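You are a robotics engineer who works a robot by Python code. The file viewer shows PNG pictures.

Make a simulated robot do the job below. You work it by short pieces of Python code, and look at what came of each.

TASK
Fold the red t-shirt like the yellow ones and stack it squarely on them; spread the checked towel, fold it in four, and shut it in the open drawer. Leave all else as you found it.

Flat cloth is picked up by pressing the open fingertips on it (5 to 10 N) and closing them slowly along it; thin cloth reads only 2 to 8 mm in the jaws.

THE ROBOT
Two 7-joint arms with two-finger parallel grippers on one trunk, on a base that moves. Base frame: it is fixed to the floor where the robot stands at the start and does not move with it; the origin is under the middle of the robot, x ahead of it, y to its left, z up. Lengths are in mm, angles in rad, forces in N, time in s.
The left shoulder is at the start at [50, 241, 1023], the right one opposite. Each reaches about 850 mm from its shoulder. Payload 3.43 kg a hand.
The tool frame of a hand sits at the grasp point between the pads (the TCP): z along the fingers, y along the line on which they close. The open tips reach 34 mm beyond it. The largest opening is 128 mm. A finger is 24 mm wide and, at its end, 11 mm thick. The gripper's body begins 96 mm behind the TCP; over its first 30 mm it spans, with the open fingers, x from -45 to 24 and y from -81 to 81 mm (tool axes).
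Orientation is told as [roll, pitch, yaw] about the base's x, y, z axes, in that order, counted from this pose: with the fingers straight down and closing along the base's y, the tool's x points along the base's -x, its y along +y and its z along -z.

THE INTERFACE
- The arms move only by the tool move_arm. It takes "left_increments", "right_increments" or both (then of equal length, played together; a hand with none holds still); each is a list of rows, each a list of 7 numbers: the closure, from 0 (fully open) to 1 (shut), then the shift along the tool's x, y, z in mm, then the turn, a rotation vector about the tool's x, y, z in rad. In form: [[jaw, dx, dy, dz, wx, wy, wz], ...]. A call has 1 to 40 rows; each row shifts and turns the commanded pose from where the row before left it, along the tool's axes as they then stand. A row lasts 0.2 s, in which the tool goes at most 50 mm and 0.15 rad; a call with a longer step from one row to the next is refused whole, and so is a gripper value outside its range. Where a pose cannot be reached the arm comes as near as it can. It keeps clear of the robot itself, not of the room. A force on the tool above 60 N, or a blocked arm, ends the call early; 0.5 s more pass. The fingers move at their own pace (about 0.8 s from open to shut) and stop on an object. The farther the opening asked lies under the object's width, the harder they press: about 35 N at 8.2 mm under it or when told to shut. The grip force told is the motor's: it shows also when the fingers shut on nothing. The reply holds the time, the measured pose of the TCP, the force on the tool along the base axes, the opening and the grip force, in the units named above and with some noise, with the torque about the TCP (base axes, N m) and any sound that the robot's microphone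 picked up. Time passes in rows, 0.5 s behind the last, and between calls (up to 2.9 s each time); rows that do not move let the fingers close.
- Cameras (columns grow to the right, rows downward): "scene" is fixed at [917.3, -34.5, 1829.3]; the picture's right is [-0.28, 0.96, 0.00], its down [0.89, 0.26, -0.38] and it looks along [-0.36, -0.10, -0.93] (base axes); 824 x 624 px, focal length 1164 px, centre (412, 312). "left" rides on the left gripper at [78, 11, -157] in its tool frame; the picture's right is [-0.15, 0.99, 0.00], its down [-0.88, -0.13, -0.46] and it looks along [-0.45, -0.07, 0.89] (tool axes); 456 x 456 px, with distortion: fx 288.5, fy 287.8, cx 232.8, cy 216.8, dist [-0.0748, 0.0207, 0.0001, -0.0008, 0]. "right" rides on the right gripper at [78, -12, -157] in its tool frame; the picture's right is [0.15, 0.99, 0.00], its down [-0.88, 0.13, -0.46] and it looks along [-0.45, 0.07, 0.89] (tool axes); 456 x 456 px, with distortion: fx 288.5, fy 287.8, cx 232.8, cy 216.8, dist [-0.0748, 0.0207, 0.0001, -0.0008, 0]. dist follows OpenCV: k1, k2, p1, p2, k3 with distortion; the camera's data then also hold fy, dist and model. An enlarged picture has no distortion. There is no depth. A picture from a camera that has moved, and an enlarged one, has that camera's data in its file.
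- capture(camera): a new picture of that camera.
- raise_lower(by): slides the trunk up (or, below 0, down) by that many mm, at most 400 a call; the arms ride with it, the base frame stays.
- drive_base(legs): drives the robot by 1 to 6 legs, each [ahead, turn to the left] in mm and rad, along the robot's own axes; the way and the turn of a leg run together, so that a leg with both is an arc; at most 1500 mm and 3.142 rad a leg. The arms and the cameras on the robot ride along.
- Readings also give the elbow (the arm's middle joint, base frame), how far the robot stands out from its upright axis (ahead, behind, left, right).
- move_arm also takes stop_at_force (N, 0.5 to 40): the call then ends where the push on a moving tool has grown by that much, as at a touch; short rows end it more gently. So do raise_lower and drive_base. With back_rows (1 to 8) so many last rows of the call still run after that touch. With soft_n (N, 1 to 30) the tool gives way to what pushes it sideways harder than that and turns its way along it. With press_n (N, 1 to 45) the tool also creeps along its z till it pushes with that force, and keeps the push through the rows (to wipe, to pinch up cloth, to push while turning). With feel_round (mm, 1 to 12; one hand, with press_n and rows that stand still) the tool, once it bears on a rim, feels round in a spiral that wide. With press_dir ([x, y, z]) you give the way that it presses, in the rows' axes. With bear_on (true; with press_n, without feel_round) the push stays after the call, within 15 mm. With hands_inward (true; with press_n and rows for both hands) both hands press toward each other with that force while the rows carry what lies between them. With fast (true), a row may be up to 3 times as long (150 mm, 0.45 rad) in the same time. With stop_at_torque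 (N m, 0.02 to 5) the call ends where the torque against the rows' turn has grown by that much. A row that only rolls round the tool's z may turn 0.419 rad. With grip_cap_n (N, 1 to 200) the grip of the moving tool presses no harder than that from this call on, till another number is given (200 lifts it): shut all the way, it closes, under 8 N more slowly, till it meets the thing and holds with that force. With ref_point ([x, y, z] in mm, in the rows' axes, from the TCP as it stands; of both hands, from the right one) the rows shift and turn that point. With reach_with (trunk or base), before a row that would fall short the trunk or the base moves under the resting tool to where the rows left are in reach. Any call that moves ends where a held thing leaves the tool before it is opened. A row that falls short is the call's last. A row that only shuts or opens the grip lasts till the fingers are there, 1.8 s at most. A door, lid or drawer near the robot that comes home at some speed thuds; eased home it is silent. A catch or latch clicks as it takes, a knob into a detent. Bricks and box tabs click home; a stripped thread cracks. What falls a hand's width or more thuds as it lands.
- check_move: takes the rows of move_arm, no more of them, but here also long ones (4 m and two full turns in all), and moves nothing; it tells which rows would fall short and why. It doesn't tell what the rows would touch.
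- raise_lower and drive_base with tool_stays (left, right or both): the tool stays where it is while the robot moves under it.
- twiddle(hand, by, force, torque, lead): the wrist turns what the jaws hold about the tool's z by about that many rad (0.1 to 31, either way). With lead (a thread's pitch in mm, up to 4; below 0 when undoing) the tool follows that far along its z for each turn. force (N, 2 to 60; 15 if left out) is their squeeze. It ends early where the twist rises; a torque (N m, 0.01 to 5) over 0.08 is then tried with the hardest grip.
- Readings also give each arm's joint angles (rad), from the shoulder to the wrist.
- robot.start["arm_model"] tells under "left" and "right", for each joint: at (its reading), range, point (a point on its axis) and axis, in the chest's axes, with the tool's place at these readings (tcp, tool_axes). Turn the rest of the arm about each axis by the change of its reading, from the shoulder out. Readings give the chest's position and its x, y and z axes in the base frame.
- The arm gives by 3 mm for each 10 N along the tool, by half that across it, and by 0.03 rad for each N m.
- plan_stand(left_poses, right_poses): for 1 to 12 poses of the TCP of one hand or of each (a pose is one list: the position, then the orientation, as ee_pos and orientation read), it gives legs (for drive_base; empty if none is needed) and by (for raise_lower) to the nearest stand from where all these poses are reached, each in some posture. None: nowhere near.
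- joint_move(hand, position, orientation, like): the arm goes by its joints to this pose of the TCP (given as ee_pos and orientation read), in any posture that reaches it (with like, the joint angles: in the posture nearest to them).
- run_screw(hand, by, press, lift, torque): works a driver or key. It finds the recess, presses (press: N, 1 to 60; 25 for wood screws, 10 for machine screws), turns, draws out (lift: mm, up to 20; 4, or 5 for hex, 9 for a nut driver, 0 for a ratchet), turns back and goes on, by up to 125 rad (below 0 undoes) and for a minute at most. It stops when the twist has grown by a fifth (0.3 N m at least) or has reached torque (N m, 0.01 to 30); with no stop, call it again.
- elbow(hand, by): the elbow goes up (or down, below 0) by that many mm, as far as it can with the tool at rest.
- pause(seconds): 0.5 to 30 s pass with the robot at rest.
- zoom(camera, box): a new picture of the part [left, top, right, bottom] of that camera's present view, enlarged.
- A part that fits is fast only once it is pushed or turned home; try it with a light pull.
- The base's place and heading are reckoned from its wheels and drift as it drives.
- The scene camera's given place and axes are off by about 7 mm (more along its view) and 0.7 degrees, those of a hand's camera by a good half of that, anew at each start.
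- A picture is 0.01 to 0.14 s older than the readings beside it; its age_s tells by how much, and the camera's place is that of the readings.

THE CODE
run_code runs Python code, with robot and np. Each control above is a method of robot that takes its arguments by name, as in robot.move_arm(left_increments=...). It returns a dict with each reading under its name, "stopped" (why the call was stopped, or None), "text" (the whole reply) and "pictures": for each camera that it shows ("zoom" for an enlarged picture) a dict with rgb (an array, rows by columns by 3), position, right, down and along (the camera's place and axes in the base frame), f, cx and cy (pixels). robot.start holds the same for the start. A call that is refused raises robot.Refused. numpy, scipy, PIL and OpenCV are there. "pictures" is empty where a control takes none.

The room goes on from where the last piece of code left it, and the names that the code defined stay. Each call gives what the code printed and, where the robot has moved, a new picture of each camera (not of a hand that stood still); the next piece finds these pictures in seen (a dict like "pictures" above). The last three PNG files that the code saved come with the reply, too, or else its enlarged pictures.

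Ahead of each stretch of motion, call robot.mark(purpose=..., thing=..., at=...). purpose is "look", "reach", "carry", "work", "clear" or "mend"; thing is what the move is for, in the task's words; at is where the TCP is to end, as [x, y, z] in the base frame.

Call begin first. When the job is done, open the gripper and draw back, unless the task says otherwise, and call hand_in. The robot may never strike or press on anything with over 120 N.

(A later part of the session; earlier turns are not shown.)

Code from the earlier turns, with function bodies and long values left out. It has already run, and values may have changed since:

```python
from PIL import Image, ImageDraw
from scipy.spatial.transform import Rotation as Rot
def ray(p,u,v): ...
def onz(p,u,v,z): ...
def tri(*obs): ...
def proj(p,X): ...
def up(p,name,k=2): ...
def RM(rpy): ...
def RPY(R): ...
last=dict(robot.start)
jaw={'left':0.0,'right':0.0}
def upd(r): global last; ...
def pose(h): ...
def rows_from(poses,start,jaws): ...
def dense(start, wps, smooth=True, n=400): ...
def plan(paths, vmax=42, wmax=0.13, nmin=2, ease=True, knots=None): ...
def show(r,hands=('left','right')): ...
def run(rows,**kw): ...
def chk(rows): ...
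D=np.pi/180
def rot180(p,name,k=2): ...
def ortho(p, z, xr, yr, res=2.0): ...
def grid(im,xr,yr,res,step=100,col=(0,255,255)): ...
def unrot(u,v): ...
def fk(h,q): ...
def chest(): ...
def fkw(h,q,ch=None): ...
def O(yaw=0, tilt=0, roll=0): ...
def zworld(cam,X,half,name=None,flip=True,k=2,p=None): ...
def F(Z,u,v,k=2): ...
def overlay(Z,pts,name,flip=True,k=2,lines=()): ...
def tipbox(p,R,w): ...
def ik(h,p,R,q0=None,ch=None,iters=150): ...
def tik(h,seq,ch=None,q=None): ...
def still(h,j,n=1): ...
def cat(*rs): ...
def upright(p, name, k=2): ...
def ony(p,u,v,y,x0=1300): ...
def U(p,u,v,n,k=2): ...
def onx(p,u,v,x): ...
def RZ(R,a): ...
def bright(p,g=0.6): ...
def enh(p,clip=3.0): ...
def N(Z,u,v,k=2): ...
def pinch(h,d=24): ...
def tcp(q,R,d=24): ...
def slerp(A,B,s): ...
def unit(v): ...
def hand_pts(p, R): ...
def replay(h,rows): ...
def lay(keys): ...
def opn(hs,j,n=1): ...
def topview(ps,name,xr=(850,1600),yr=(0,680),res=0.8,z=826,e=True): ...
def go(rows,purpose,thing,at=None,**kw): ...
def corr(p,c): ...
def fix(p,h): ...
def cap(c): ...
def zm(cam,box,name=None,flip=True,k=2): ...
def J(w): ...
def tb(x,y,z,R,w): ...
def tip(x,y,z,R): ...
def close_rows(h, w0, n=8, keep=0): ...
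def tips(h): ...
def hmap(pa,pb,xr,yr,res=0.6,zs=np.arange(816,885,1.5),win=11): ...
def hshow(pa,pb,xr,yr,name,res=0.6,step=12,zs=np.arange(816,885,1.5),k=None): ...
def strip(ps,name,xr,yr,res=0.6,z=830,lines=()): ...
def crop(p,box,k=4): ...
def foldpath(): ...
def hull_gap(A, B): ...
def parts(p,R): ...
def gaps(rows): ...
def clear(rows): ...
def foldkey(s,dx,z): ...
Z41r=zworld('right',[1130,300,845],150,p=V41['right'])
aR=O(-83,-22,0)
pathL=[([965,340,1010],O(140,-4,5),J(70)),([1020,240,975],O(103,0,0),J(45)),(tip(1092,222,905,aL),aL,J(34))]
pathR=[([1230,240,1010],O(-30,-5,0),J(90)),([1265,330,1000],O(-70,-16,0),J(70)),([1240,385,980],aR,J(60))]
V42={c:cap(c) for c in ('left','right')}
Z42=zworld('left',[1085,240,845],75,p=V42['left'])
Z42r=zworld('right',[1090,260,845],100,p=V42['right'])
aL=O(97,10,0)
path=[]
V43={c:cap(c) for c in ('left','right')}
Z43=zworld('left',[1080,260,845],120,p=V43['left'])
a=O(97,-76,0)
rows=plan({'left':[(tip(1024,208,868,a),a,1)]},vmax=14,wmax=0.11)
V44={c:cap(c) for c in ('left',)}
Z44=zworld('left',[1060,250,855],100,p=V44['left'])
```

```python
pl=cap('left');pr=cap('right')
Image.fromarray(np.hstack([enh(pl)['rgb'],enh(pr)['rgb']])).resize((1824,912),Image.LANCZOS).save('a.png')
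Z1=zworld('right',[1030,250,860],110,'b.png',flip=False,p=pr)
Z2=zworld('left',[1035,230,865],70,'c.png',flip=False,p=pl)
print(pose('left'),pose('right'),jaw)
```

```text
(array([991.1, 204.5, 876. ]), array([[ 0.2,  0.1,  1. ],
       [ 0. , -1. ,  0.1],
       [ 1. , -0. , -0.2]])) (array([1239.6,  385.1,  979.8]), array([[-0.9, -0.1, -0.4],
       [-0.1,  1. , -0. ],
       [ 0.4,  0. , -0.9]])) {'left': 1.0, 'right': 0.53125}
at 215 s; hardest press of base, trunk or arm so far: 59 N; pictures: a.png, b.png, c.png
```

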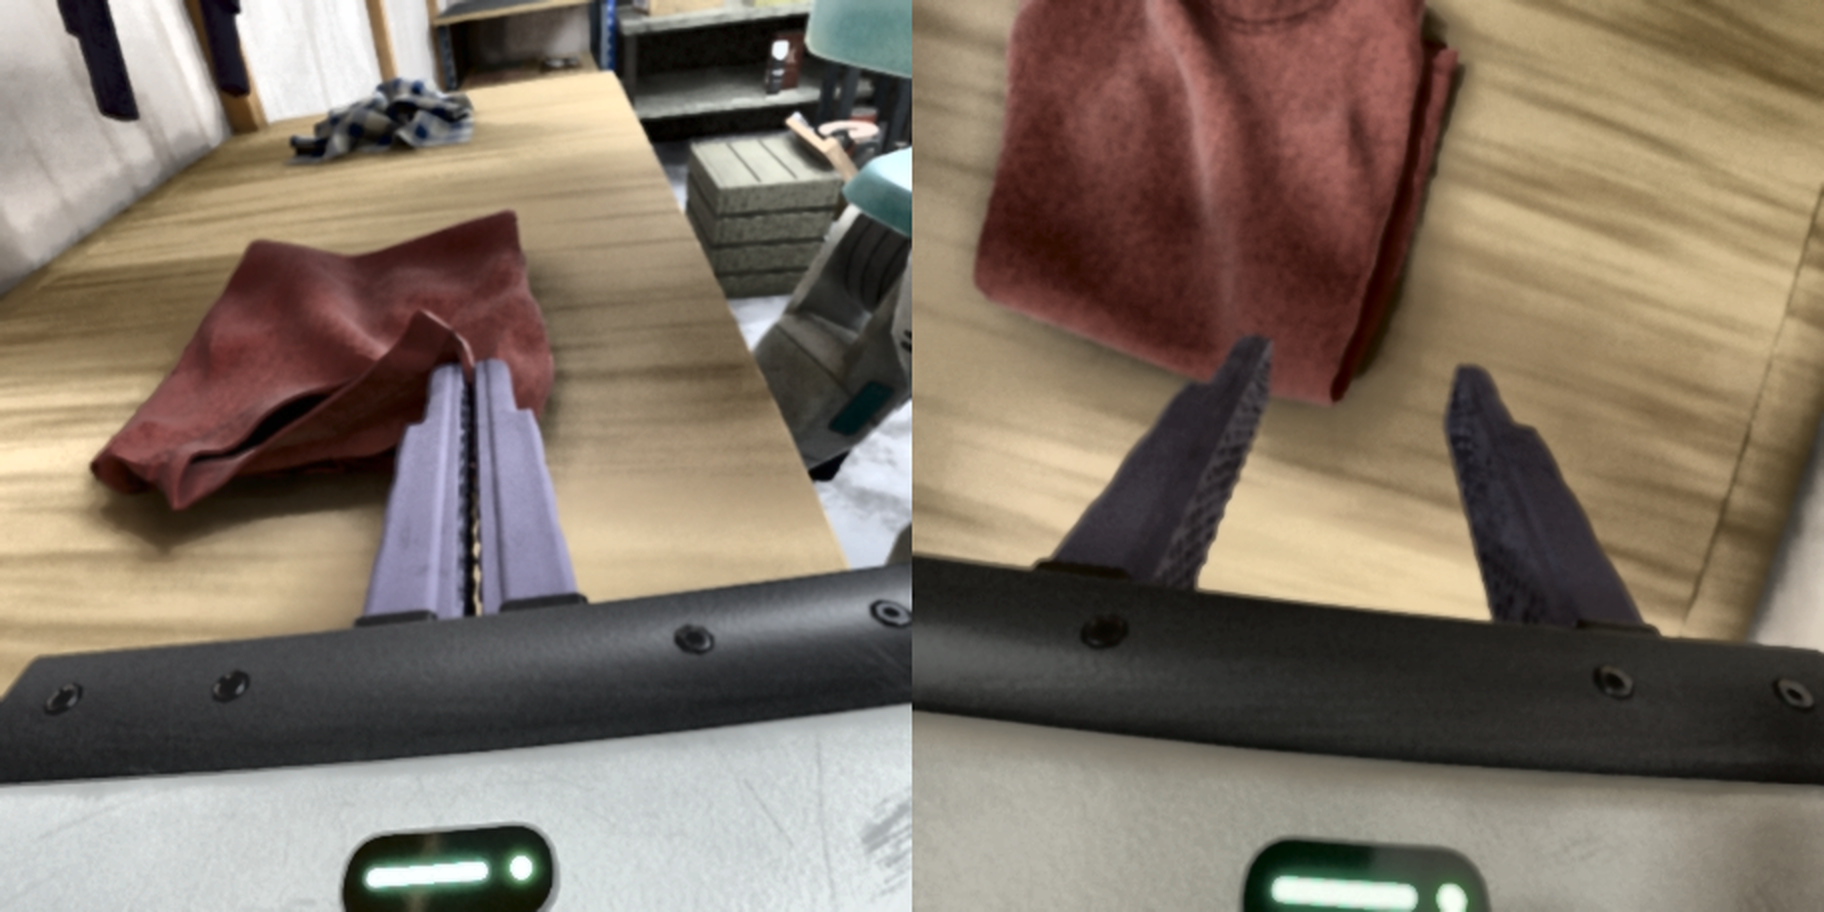

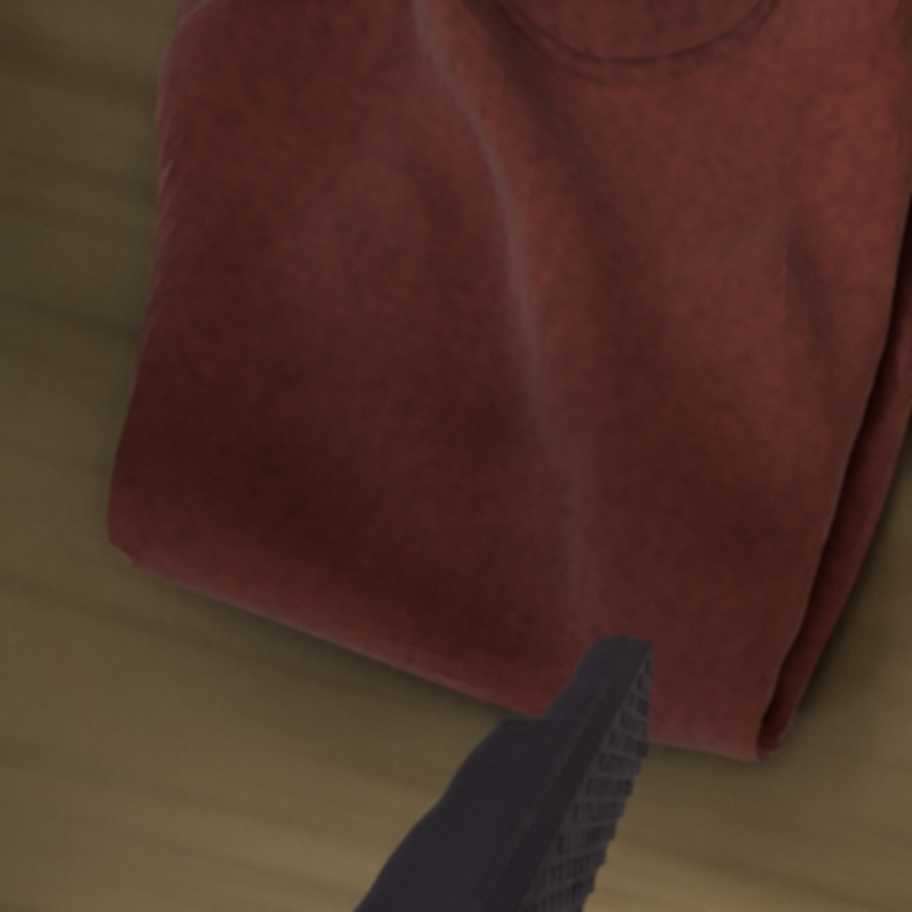

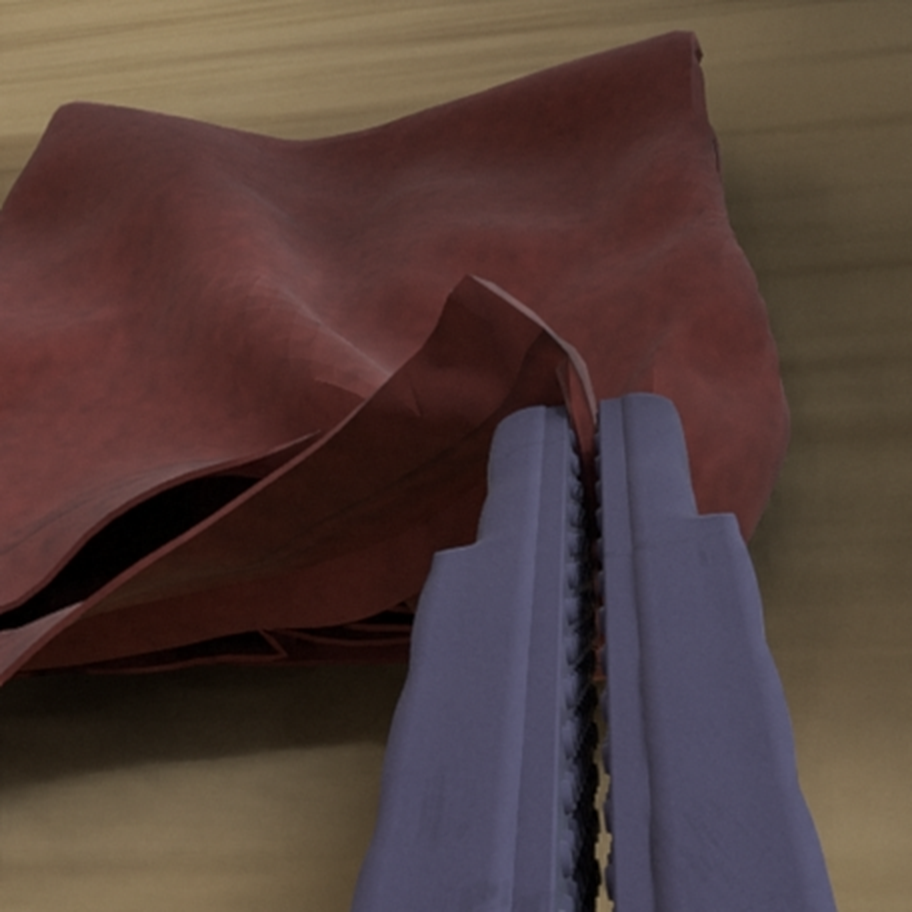

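```python
p,R=pose('left')
rows=plan({'left':[(p+np.array([-3,0,-4]),R,J(30))]},nmin=3)
rows['left']+= [[J(30),0,0,0,0,0,0]]*1
r=go(rows,'clear','red t-shirt')
pl=cap('left');Z2=zworld('left',[1035,230,865],90,'c.png',flip=False,p=pl)
```

```text
left top under shelf 0, lowest body 851, farthest 267
4 rows: every row is in reach
t 215.7 stopped: None
  left [988.3, 204.9, 872.0] [-0.012, 1.325, -3.072] F [1.6, -3.3, 1.1] w 29.9 g 0.0 elb [725.0, -84.0, 1056.0]
   left joints allow a turn about the tool's z of: [1.222, -5.411] | hardest press of base, trunk or arm so far: 59 N | stops so far: 2, the hardest at 71 N
at 216 s; hardest press of base, trunk or arm so far: 59 N; pictures: scene, left, c.png
```

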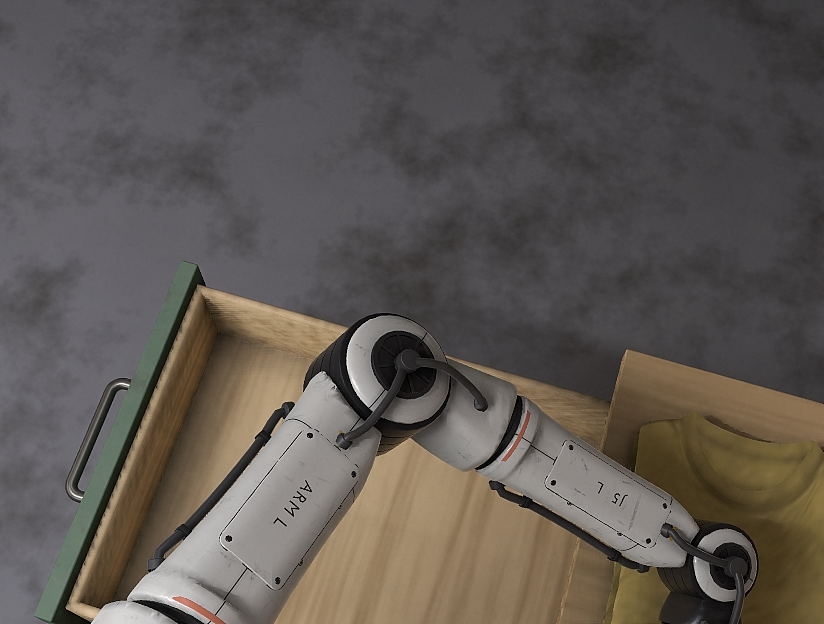

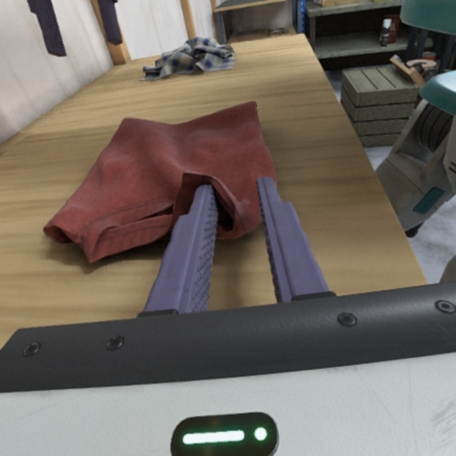

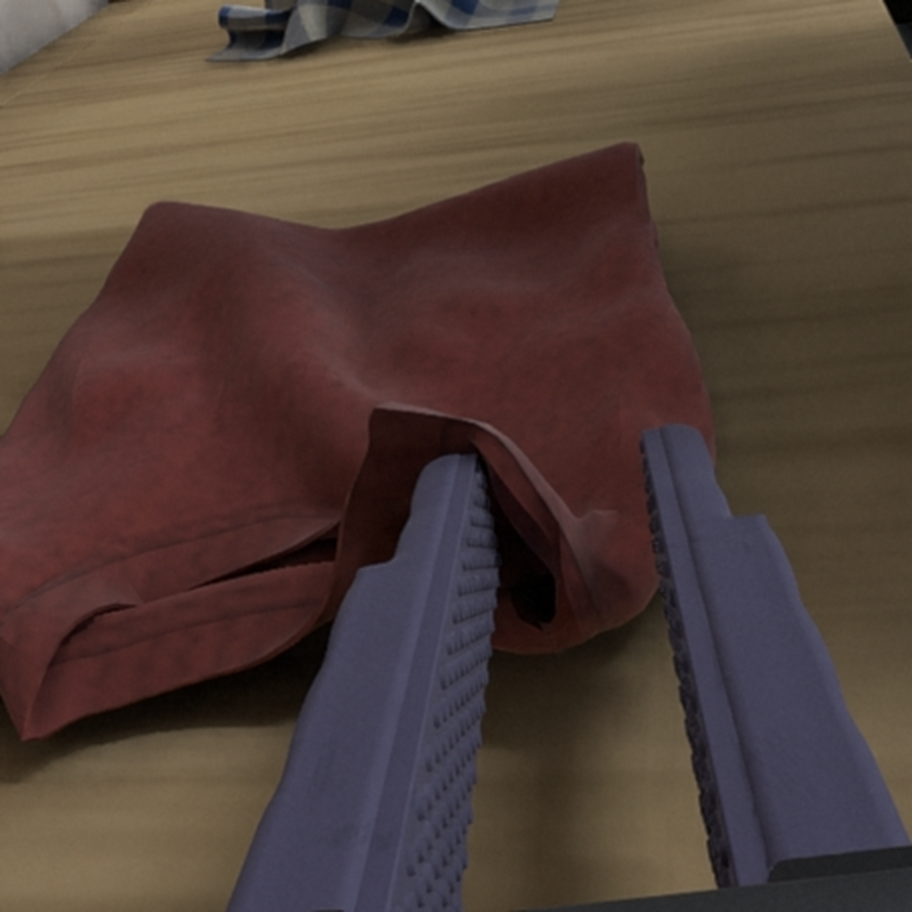

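```python
p,R=pose('left')
rows=plan({'left':[(p+np.array([-42,-3,6]),R,J(30)),(np.array([960,195,935.]),O(97,-55),J(40)),(np.array([1065,200,1000.]),O(97,-15),J(54))]})
r=go(rows,'clear','red t-shirt')
pl=cap('left');pr=cap('right')
Image.fromarray(np.hstack([enh(pl)['rgb'],enh(pr)['rgb']])).resize((1824,912),Image.LANCZOS).save('a.png')
Z2=zworld('left',[1060,290,850],130,'c.png',flip=False,p=pl)
```

```text
left top under shelf 0, lowest body 853, farthest 276
11 rows: every row is in reach
t 218.2 stopped: None
  left [1063.9, 200.9, 1000.3] [0.0, 0.26, -3.047] F [-0.5, -3.6, 0.6] w 54.1 g 0.0 elb [762.0, 21.0, 1188.0]
   left joints allow a turn about the tool's z of: [2.443, -4.014] | hardest press of base, trunk or arm so far: 59 N | stops so far: 2, the hardest at 71 N
at 218 s; hardest press of base, trunk or arm so far: 59 N; pictures: scene, left, a.png, c.png
```

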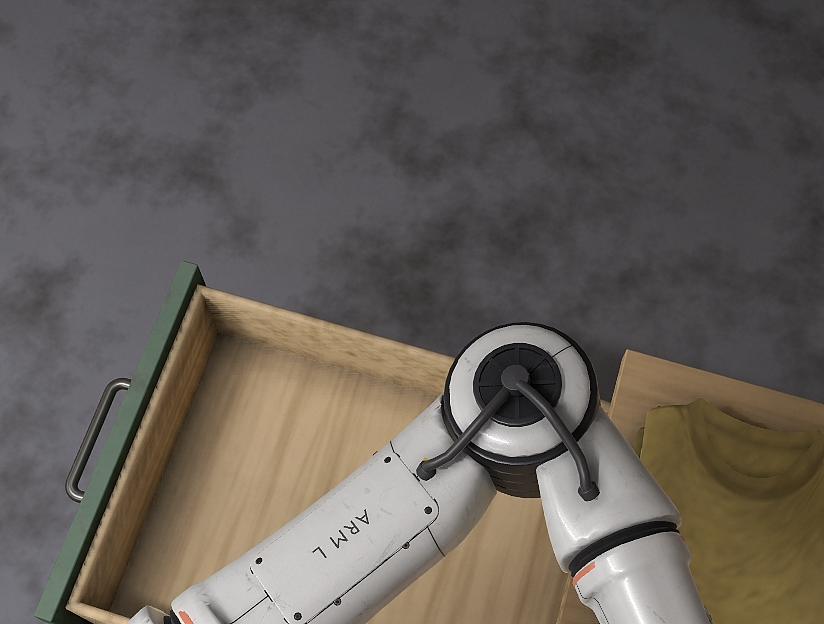

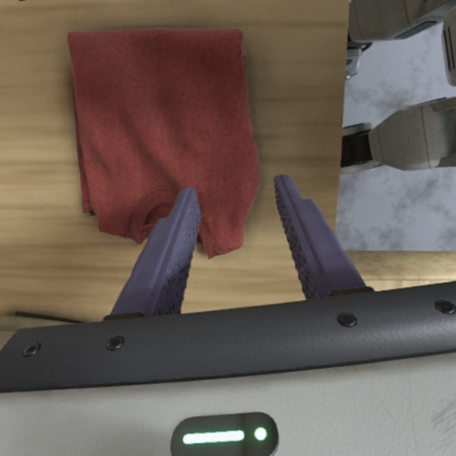

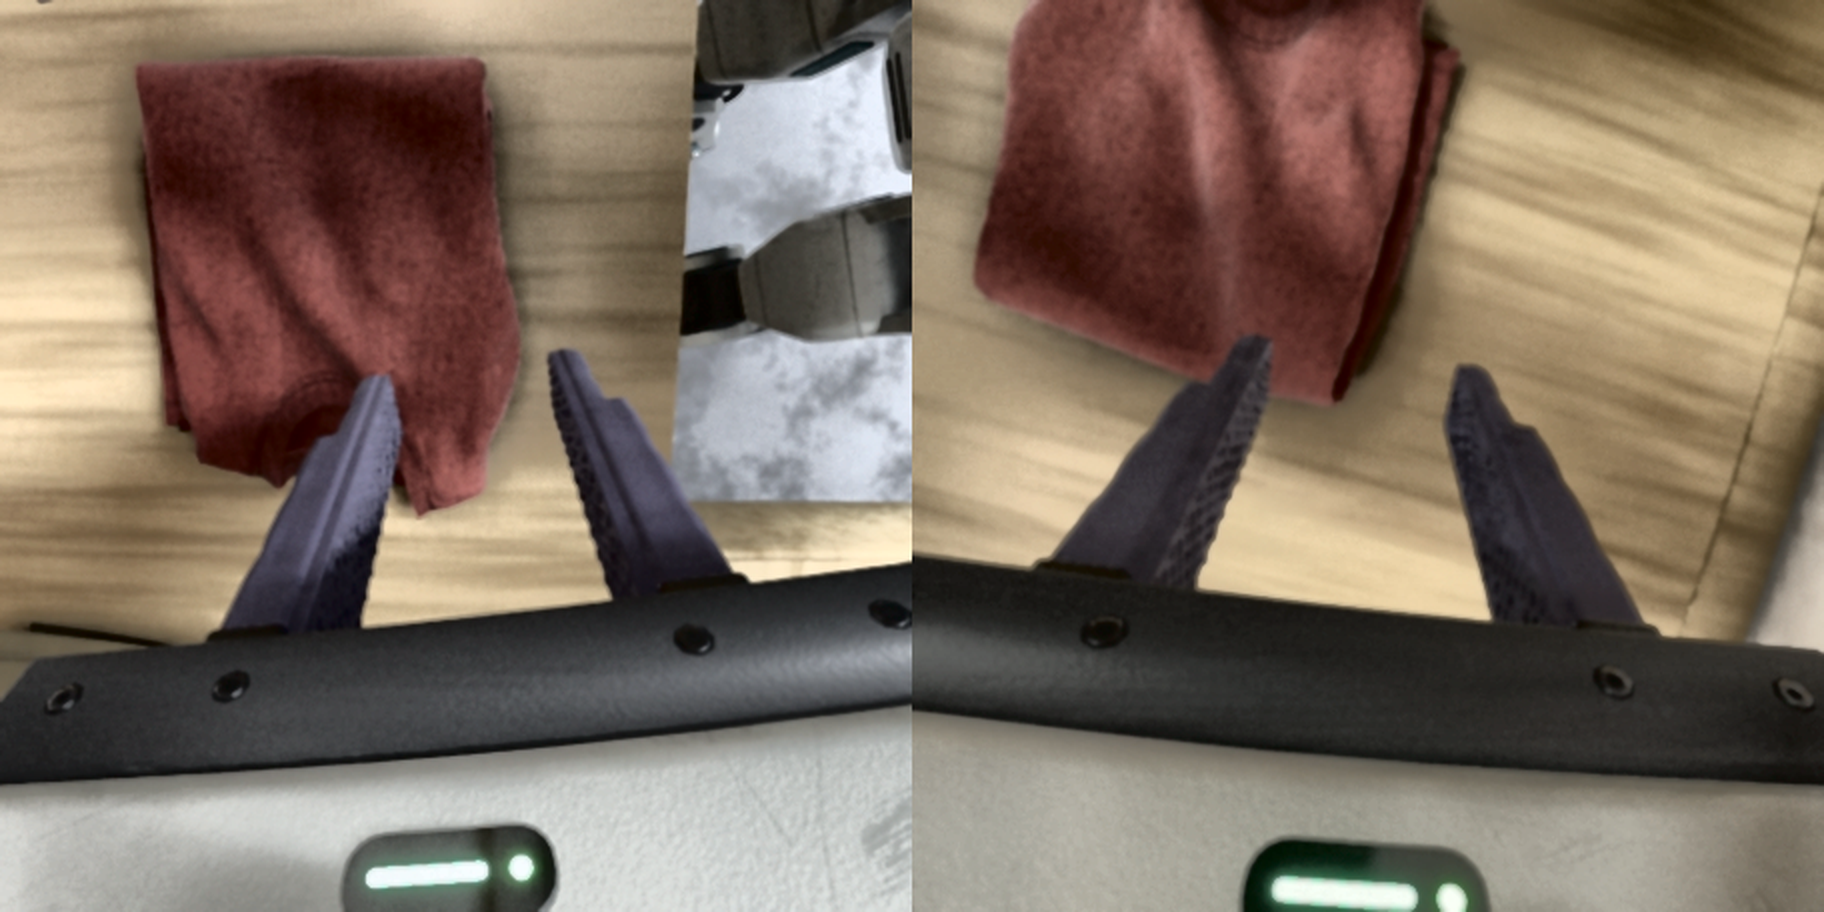

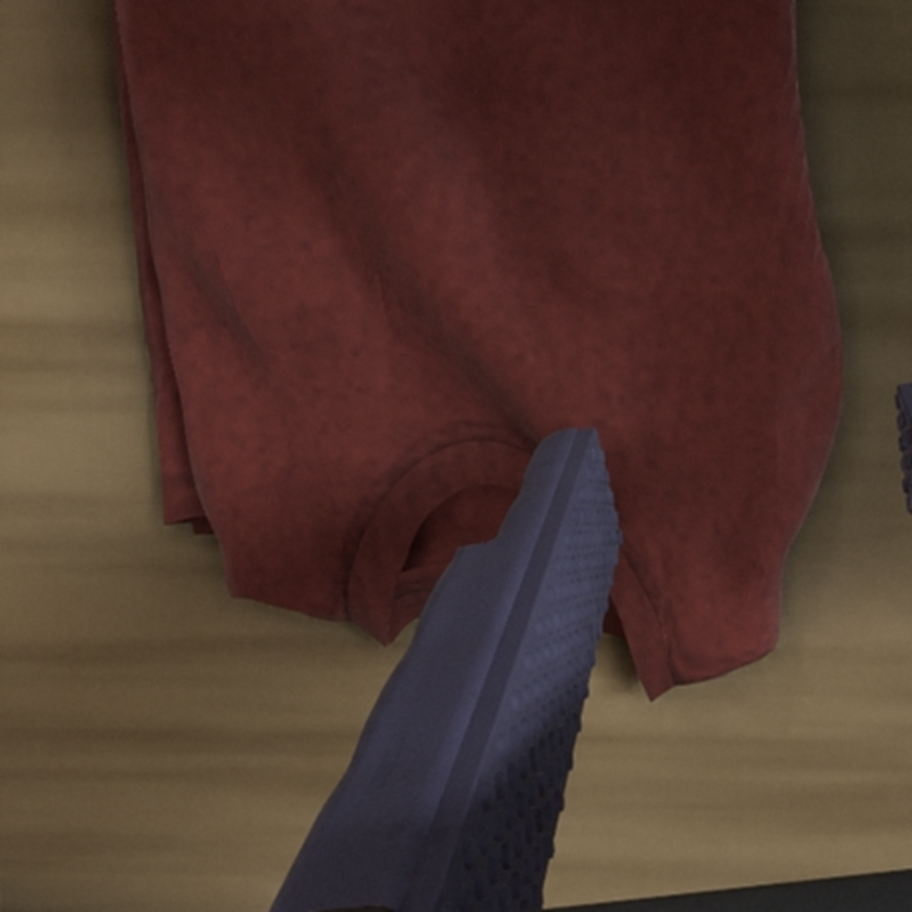

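```python
strip([pl,pr],'a.png',(880,1340),(130,470),res=0.5,z=835)
hshow(pr,pl,(990,1290),(160,430),'b.png')
Z=zm('left',[0,260,120,380],'c.png',flip=False)
print(last.keys())
```

```text
dict_keys(['stopped', 'text', 't', 'left_ee_pos', 'left_orientation', 'left_wrist_force', 'left_wrist_torque', 'left_gripper_width', 'left_gripper_force', 'left_joint angles', 'left_elbow', 'right_ee_pos', 'right_orientation', 'right_wrist_force', 'right_wrist_torque', 'right_gripper_width', 'right_gripper_force', 'right_joint angles', 'right_elbow', 'trunk travel left (down, up)', 'robot x, y, heading', 'stands out', 'chest position', 'chest axes', 'pictures', 'arm_model', "left joints allow a turn about the tool's z of", "right joints allow a turn about the tool's z of", 'cut short', 'left_mean force', 'right_mean force', 'stops so far', 'stopped in row 18 (right hand)', 'the right wrist leant on something, up to 68 N', 'hardest press of base, trunk or arm so far'])
at 218 s; hardest press of base, trunk or arm so far: 59 N; pictures: a.png, b.png, c.png
```

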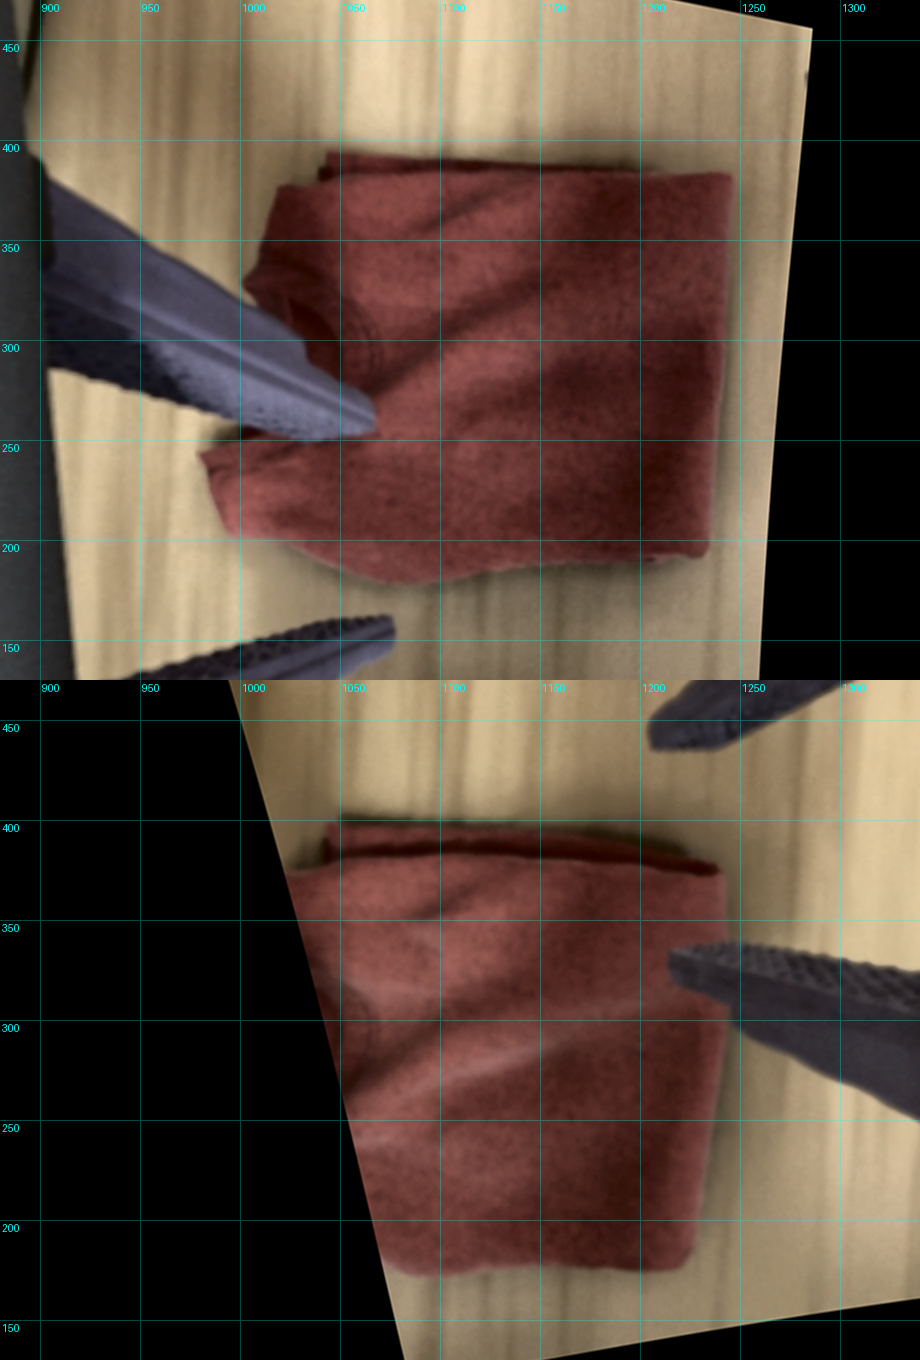

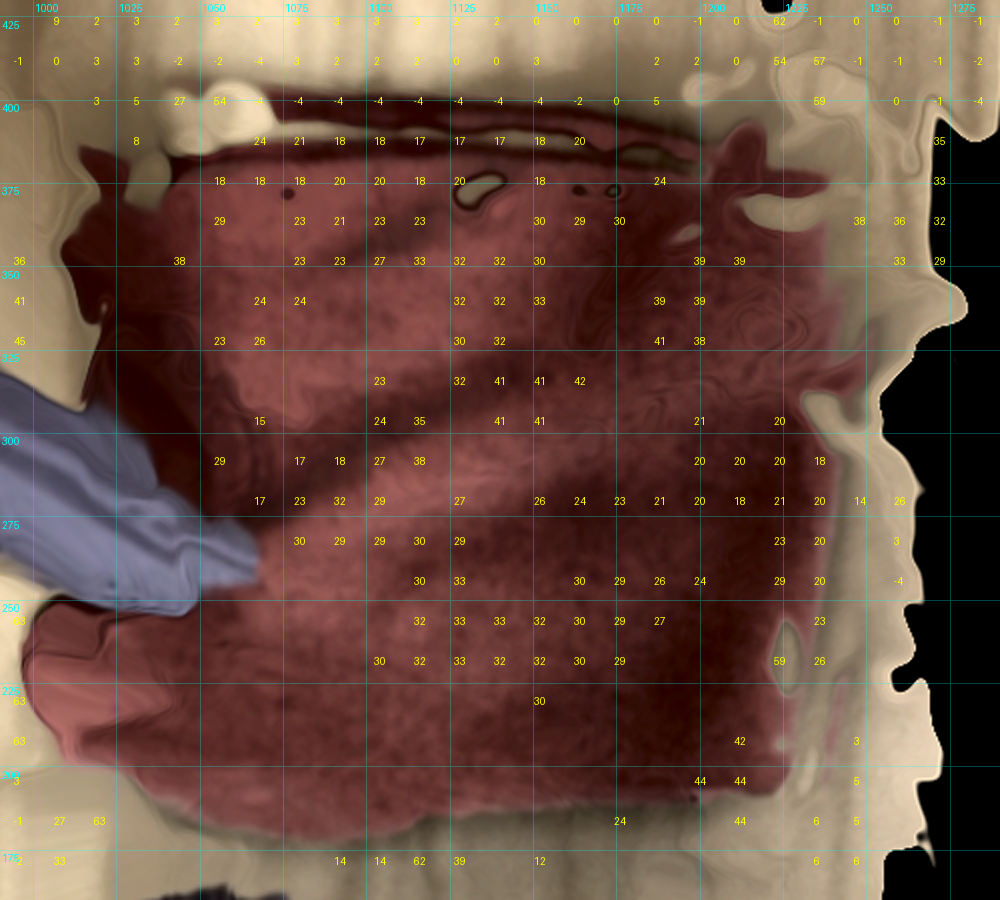

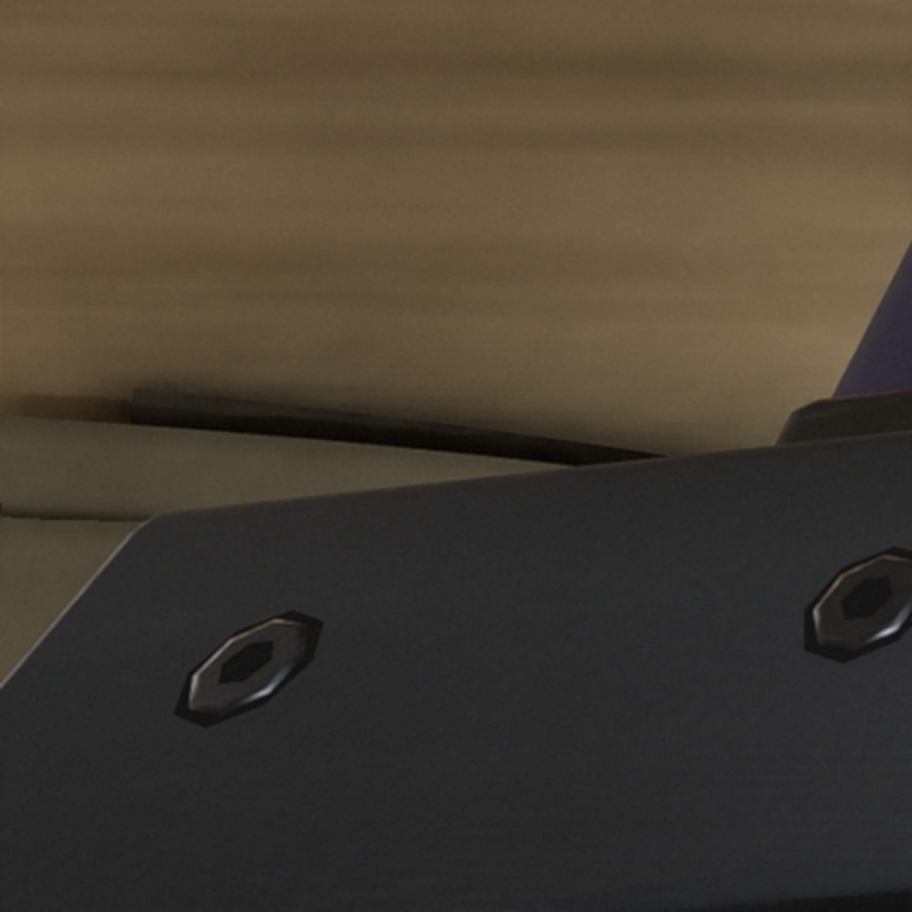

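```python
def CH(x,y,hd,z=1151):
    return np.array([x,y,z],float),Rot.from_euler('z',hd*D).as_matrix()
def RY(a): return Rot.from_euler('y',a*D).as_matrix()
def RX(a): return Rot.from_euler('x',a*D).as_matrix()
RL=O(90,-15);RR=O(-90,-25)
def seqs(rl=25,rr=15):
    L=[(tip(1070,200,826,RL),RL),(tip(1000,215,915,RY(15)@RL),RY(15)@RL),(tip(770,175,930,RY(15)@RX(rl)@RL),RY(15)@RX(rl)@RL),(tip(689,160,858,RX(rl)@RL),RX(rl)@RL)]
    Rr=[(tip(1070,380,826,RR),RR),(tip(1000,345,915,RY(15)@RR),RY(15)@RR),(tip(770,305,930,RY(15)@RX(-rr)@RR),RY(15)@RX(-rr)@RR),(tip(689,290,858,RX(-rr)@RR),RX(-rr)@RR)]
    return L,Rr
L,Rr=seqs()
print((RX(25)@RL)[:,2],(RX(-15)@RR)[:,2])
for b in [(1205,-125,138),(1190,-115,145),(1180,-120,135),(1222,-107,138)]:
    print(b);ch=CH(*b)
    q=tik('left',[pose('left')]+L,ch);q=tik('right',[pose('right')]+Rr,ch)
```

```text
[ 0.3  0.4 -0.9] [-0.4 -0.2 -0.9]
(1205, -125, 138)
left [1063.9  200.9 1000.3] [1.72, -0.08, -1.48, 1.51, -1.26, 1.46, -0.71] err 0 0.00 elbow [ 811.1  -34.  1199. ]
left [1061.2  200.3  858.8] [1.49, -0.1, -1.69, 1.48, -1.44, 1.29, -0.9] err 0 0.00 elbow [ 812.5  -29.7 1122.8]
left [1000.   215.3  949. ] [1.73, -0.13, -1.63, 1.42, -1.4, 1.52, -0.91] err 0 0.00 elbow [ 822.5  -24.9 1198. ]
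left [769.2 161.4 961.2] [1.66, 0.65, -1.6, 1.77, -1.59, 1.18, -1.42] err 0 0.00 elbow [ 699.8 -226.8 1173.9]
left [680.2 146.4 887.9] [1.45, 0.68, -1.55, 1.32, -1.27, 1.15, -1.96] err 0 0.00 elbow [ 699.2 -236.8 1120.9]
right [1239.7  385.2  979.6] [2.1, 1.91, -1.81, 2.22, -1.37, 1.55, -0.46] err 0 0.00 elbow [1581.5  262.7 1104. ]
right [1084.4  379.5  856.8] [1.9, 1.35, -2.23, 2.12, -1.72, 0.82, 0.08] err 0 0.00 elbow [1468.8  364.7 1166.3]
right [1021.8  344.5  941. ] [1.98, 1.35, -2.13, 2.25, -1.77, 0.71, 0.27] err 0 0.00 elbow [1468.5  364.3 1175. ]
right [791.6 312.5 955.2] [1.74, 0.59, -1.89, 1.48, -1.17, 0.65, 0.05] err 0 0.00 elbow [1235.7  381.3 1189.7]
right [703.4 297.5 887.9] [1.56, 0.04, -1.85, 0.66, -1.02, 1.01, -0.17] err 0 0.00 elbow [1093.9  290.2 1143.1]
(1190, -115, 145)
left [1063.9  200.9 1000.3] [1.73, -0.23, -1.47, 1.44, -1.25, 1.47, -0.76] err 0 0.00 elbow [ 821.3  -42.5 1200. ]
left [1061.2  200.3  858.8] [1.49, -0.24, -1.7, 1.41, -1.42, 1.29, -0.95] err 0 0.00 elbow [ 823.1  -37.7 1124.2]
left [1000.   215.3  949. ] [1.74, -0.28, -1.62, 1.34, -1.38, 1.52, -0.95] err 0 0.00 elbow [ 834.   -32.9 1199.1]
left [769.2 161.4 961.2] [1.66, 0.49, -1.6, 1.71, -1.58, 1.17, -1.44] err 0 0.00 elbow [ 706.1 -228.1 1175.4]
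left [680.2 146.4 887.9] [1.45, 0.51, -1.54, 1.25, -1.28, 1.17, -1.98] err 0 0.00 elbow [ 705.8 -235.2 1117. ]
right [1239.7  385.2  979.6] [2.17, 2.2, -1.7, 2.29, -1.38, 1.74, -0.52] err 0 0.00 elbow [1549.4  248.4 1056.1]
right [1084.4  379.5  856.8] [2.16, 1.72, -2.42, 2.27, -1.82, 0.98, 0.03] err 0 0.00 elbow [1479.7  353.2 1120.4]
right [1021.8  344.5  941. ] [2.26, 1.7, -2.35, 2.4, -1.81, 0.88, 0.2] err 0 0.00 elbow [1473.6  358.3 1123.7]
right [791.6 312.5 955.2] [1.92, 0.78, -2.12, 1.72, -1.2, 0.52, 0.17] err 0 0.00 elbow [1224.8  407.2 1221.3]
right [703.4 297.5 887.9] [1.7, 0.33, -2.03, 1.09, -0.99, 0.82, 0.03] err 0 0.00 elbow [1091.5  350.5 1180.2]
(1180, -120, 135)
left [1063.9  200.9 1000.3] [1.73, -0.06, -1.48, 1.58, -1.26, 1.44, -0.61] err 0 0.00 elbow [ 787.4  -12.1 1201.6]
left [1061.2  200.3  858.8] [1.5, -0.08, -1.7, 1.56, -1.46, 1.26, -0.79] err 0 0.00 elbow [ 788.4   -7.5 1125.2]
left [1000.   215.3  949. ] [1.74, -0.11, -1.63, 1.5, -1.39, 1.51, -0.8] err 0 0.00 elbow [ 797.7   -4.4 1201.2]
left [769.2 161.4 961.2] [1.69, 0.72, -1.63, 1.91, -1.63, 1.17, -1.29] err 0 0.00 elbow [ 667.  -217.6 1178.5]
left [680.2 146.4 887.9] [1.47, 0.81, -1.6, 1.5, -1.3, 1.09, -1.85] err 0 0.00 elbow [ 664.6 -243.5 1127.4]
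right [1239.7  385.2  979.6] [2.09, 1.9, -1.8, 2.21, -1.35, 1.55, -0.51] err 0 0.00 elbow [1575.3  249.6 1106.4]
right [1084.4  379.5  856.8] [1.89, 1.35, -2.21, 2.14, -1.71, 0.82, 0.04] err 0 0.00 elbow [1468.6  355.6 1165.6]
right [1021.8  344.5  941. ] [1.97, 1.35, -2.11, 2.27, -1.74, 0.71, 0.22] err 0 0.00 elbow [1469.3  354.6 1173.8]
right [791.6 312.5 955.2] [1.74, 0.58, -1.89, 1.54, -1.19, 0.64, 0.06] err 0 0.00 elbow [1235.5  383.5 1190.4]
right [703.4 297.5 887.9] [1.58, 0.06, -1.86, 0.79, -1.05, 0.97, -0.11] err 0 0.00 elbow [1095.8  305.7 1148.7]
(1222, -107, 138)
left [1063.9  200.9 1000.3] [1.72, -0.0, -1.48, 1.59, -1.25, 1.46, -0.71] err 0 0.00 elbow [ 809.5  -32.6 1198.7]
left [1061.2  200.3  858.8] [1.49, -0.01, -1.69, 1.57, -1.45, 1.29, -0.89] err 0 0.00 elbow [ 810.6  -28.3 1122.4]
left [1000.   215.3  949. ] [1.73, -0.05, -1.63, 1.51, -1.4, 1.52, -0.9] err 0 0.00 elbow [ 819.9  -22.9 1198.3]
left [769.2 161.4 961.2] [1.65, 0.72, -1.59, 1.79, -1.58, 1.18, -1.47] err 0 0.00 elbow [ 714.3 -229.5 1170.5]
left [680.2 146.4 887.9] [1.45, 0.73, -1.55, 1.3, -1.25, 1.17, -2.02] err 0 0.00 elbow [ 715.  -231.9 1120.9]
right [1239.7  385.2  979.6] [2.11, 1.88, -1.82, 2.28, -1.38, 1.52, -0.37] err 0 0.00 elbow [1594.1  287.8 1108. ]
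right [1084.4  379.5  856.8] [1.88, 1.29, -2.21, 2.15, -1.78, 0.81, 0.21] err 0 0.00 elbow [1467.1  391.1 1170.8]
right [1021.8  344.5  941. ] [1.95, 1.27, -2.1, 2.27, -1.86, 0.71, 0.42] err 0 0.00 elbow [1463.7  391.6 1181.7]
right [791.6 312.5 955.2] [1.72, 0.53, -1.87, 1.46, -1.23, 0.65, 0.12] err 0 0.00 elbow [1235.3  393.5 1187.2]
right [703.4 297.5 887.9] [1.54, -0.05, -1.81, 0.55, -1.05, 1.03, -0.17] err 0 0.00 elbow [1094.3  286.7 1136.6]
at 218 s; hardest press of base, trunk or arm so far: 59 N; pictures: none, as the robot has not moved
```

```python
robot.mark(purpose='reach',thing='red t-shirt',at=[1065,200,1000])
r=upd(robot.drive_base(legs=[[0,0.68],[62,0]],tool_stays='both'));show(r);print(last['robot x, y, heading'],last['chest position'])
pl=cap('left');pr=cap('right')
strip([pl,pr],'a.png',(880,1340),(130,470),res=0.5,z=835)
```

```text
t 227.4 stopped: stopped in leg 2: the robot was blocked (the scanner: something stands in the base's way); the commanded pose is now the measured one
  left [1071.0, 204.8, 1000.3] [0.004, 0.264, -3.07] F [1.1, -0.6, 1.0] w 54.1 g 0.0 elb [831.0, -39.0, 1198.0]
  right [1249.3, 386.1, 979.9] [0.003, 0.382, 0.07] F [-0.6, 2.9, -0.7] w 61.4 g 0.0 elb [1589.0, 259.0, 1103.0]
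   hardest press of base, trunk or arm so far: 59 N | stops so far: 3, the hardest at 71 N | stopped in leg 2: the robot was blocked (the scanner: something stands in the base's way); the commanded pose is now the measured one
[1214.8, -132.4, 2.438] [1217.0, -129.2, 1151.8]
at 227 s; hardest press of base, trunk or arm so far: 59 N; pictures: scene, right, left, a.png
```

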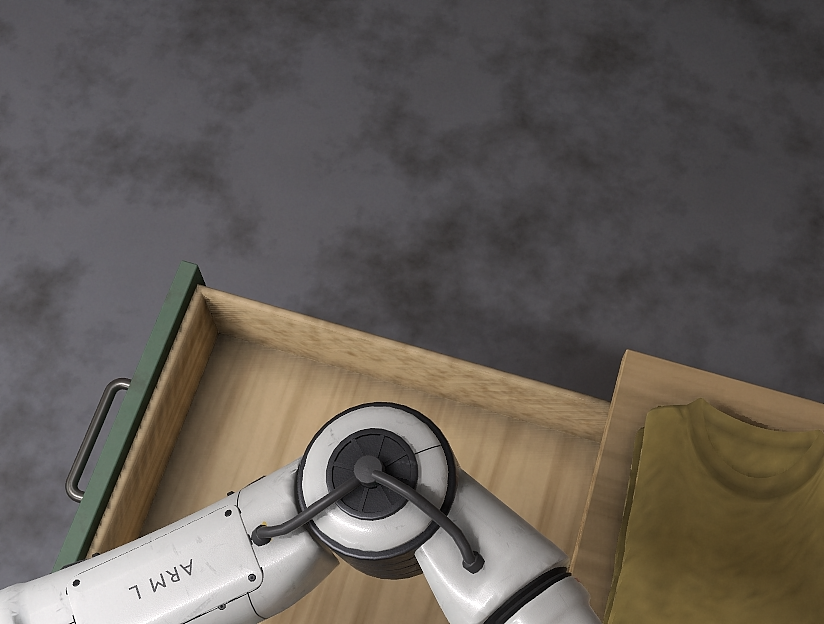

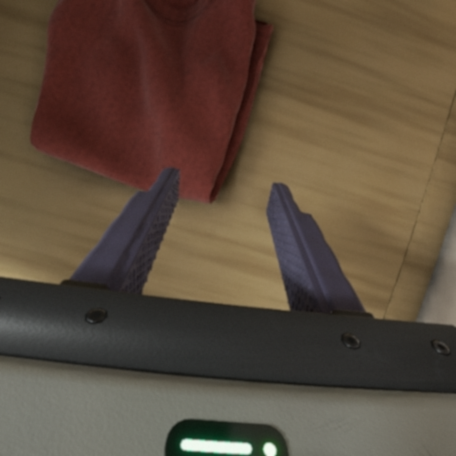

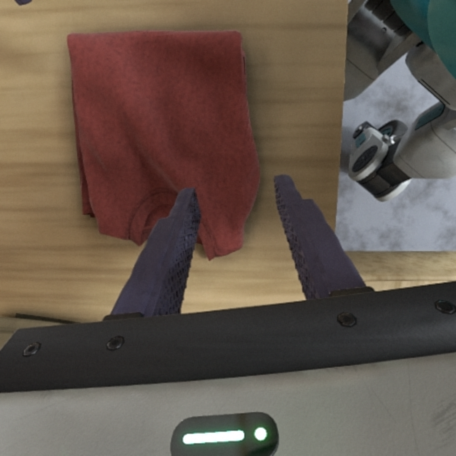

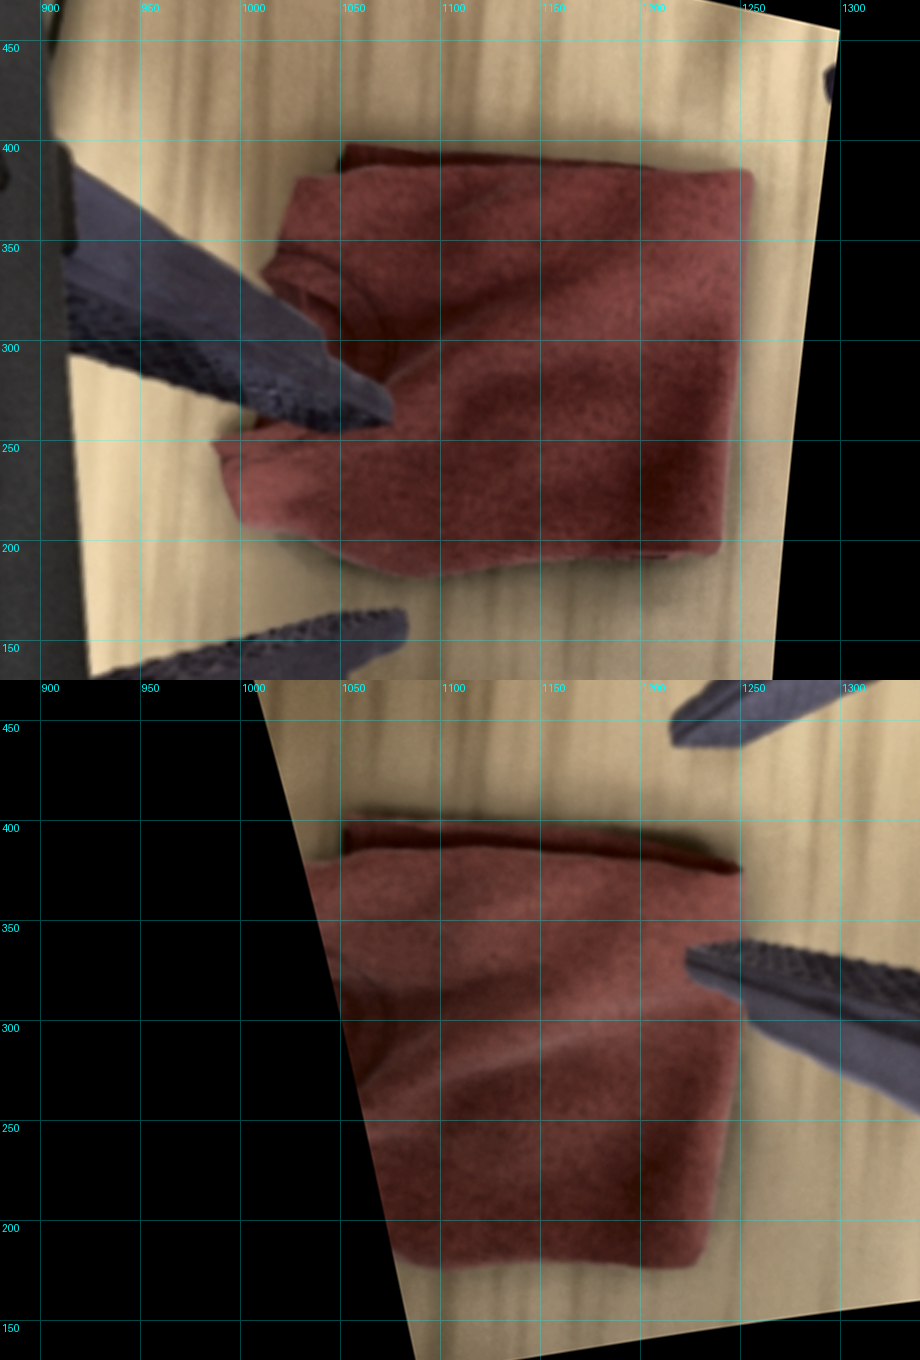

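```python
RL=O(89,-17);RR=O(-91,-27)
def seqs(rl=25,rr=12):
    L=[(tip(1082,202,826,RL),RL),(tip(1010,222,915,RY(15)@RL),RY(15)@RL),(tip(780,175,930,RY(15)@RX(rl)@RL),RY(15)@RX(rl)@RL),(tip(695,170,858,RX(rl)@RL),RX(rl)@RL)]
    Rr=[(tip(1082,384,826,RR),RR),(tip(1010,357,915,RY(15)@RR),RY(15)@RR),(tip(780,310,930,RY(15)@RX(-rr)@RR),RY(15)@RX(-rr)@RR),(tip(695,305,858,RX(-rr)@RR),RX(-rr)@RR)]
    return L,Rr
L,Rr=seqs()
q=tik('left',[pose('left')]+L);q=tik('right',[pose('right')]+Rr)
def gp(a,b):
    c=(a[0]+b[0])/2;return min(hull_gap(P-c,Q-c) for P in parts(*a) for Q in parts(*b))
for a,b in zip(L,Rr): print(gp(a,b))
print(gp((tip(1082,225,826,RL),RL),(tip(1082,360,826,RR),RR)))
for tl,tr in [(-25,-35),(-10,-20),(0,0),(-30,-30),(10,-30),(20,20),(25,25)]:
    A=O(89,tl);B=O(-91,tr);print(tl,tr,gp((tip(1082,225,826,A),A),(tip(1082,360,826,B),B)))
```

```text
left [1071.   204.8 1000.3] [1.72, -0.13, -1.48, 1.43, -1.25, 1.48, -0.79] err 0 0.00 elbow [ 831.3  -38.9 1197.5]
left [1072.1  202.5  858.5] [1.46, -0.13, -1.67, 1.41, -1.41, 1.3, -0.99] err 0 0.00 elbow [ 830.4  -37.7 1117.3]
left [1008.8  222.5  949. ] [1.71, -0.17, -1.62, 1.31, -1.38, 1.53, -1.0] err 0 0.00 elbow [ 842.6  -29.5 1192.7]
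left [778.1 161.7 961.2] [1.64, 0.6, -1.58, 1.69, -1.55, 1.19, -1.51] err 0 0.00 elbow [ 716.5 -227.  1169.4]
left [685.1 156.7 887.7] [1.43, 0.56, -1.51, 1.14, -1.24, 1.22, -2.07] err 0 0.00 elbow [ 720.1 -216.7 1114.9]
right [1249.3  386.1  979.9] [2.08, 1.94, -1.77, 2.21, -1.38, 1.55, -0.46] err 0 0.00 elbow [1589.4  259.3 1102.9]
right [1097.4  383.2  856.3] [1.9, 1.43, -2.23, 2.13, -1.74, 0.8, 0.06] err 0 0.00 elbow [1489.7  356.3 1158.9]
right [1032.7  356.2  940.3] [1.98, 1.42, -2.14, 2.23, -1.76, 0.68, 0.22] err 0 0.00 elbow [1486.7  357.7 1166.6]
right [802.6 315.5 954.8] [1.78, 0.63, -1.95, 1.56, -1.3, 0.57, 0.18] err 0 0.00 elbow [1250.4  381.5 1197.6]
right [710.4 310.5 887.8] [1.58, 0.1, -1.86, 0.73, -1.08, 0.94, -0.11] err 0 0.00 elbow [1109.1  298.5 1147.3]
44.973664376779375
18.517534951359824
49.07326650175225
49.07326650175226
18.517534951359647
-25 -35 44.81453716807724
-10 -20 13.903668099791892
0 0 1.859337742365278e-12
-30 -30 44.81453716807721
10 -30 1.5214439010849706e-12
20 20 11.418248043380233
25 25 35.37817990989778
at 227 s; hardest press of base, trunk or arm so far: 59 N; pictures: none, as the robot has not moved
```

```python
RL=RX(2)@O(89,-20);RR=RX(-2)@O(-91,-29)
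TL=np.array([1080,202,828.]);TR=np.array([1080,384,828.])
print(gp((tip(1080,225,828,RL),RL),(tip(1080,360,828,RR),RR)))
rows=plan({'left':[(tip(*TL,RL)-55*RL[:,2],RL,J(54))],'right':[(tip(*TR,RR)-55*RR[:,2],RR,J(56))]})
r=go(rows,'reach','red t-shirt')
pl=cap('left');pr=cap('right')
Z1=zworld('left',[1070,215,835],80,p=pl);overlay(enh(Z1),[],'a.png',flip=False,lines=tb(*TL,RL,54))
Z2=zworld('right',[1070,375,835],80,p=pr);overlay(enh(Z2),[],'b.png',flip=False,lines=tb(*TR,RR,56))
strip([pl,pr],'c.png',(930,1290),(130,450),res=0.5,z=830,lines=tb(*TL,RL,54)+tb(*TR,RR,56))
```

```text
38.79370869393545
left top under shelf 0, lowest body 984, farthest 281
right top under shelf 1260, lowest body 965, farthest 478
hand gap 96 in row 5
5 rows: every row is in reach
t 228.9 stopped: None
  left [1049.0, 200.6, 911.5] [-0.04, 0.344, 3.075] F [1.0, 0.2, -1.0] w 54.1 g 0.1 elb [807.0, -56.0, 1136.0]
  right [1122.6, 384.6, 905.7] [-0.042, 0.503, -0.073] F [0.1, 1.4, -0.3] w 55.4 g 0.0 elb [1530.1, 329.0, 1146.0]
   left joints allow a turn about the tool's z of: [1.92, -4.363] | right joints allow a turn about the tool's z of: [2.967, -2.793] | hardest press of base, trunk or arm so far: 59 N | stops so far: 3, the hardest at 71 N
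at 229 s; hardest press of base, trunk or arm so far: 59 N; pictures: scene, right, left, a.png, b.png, c.png
```

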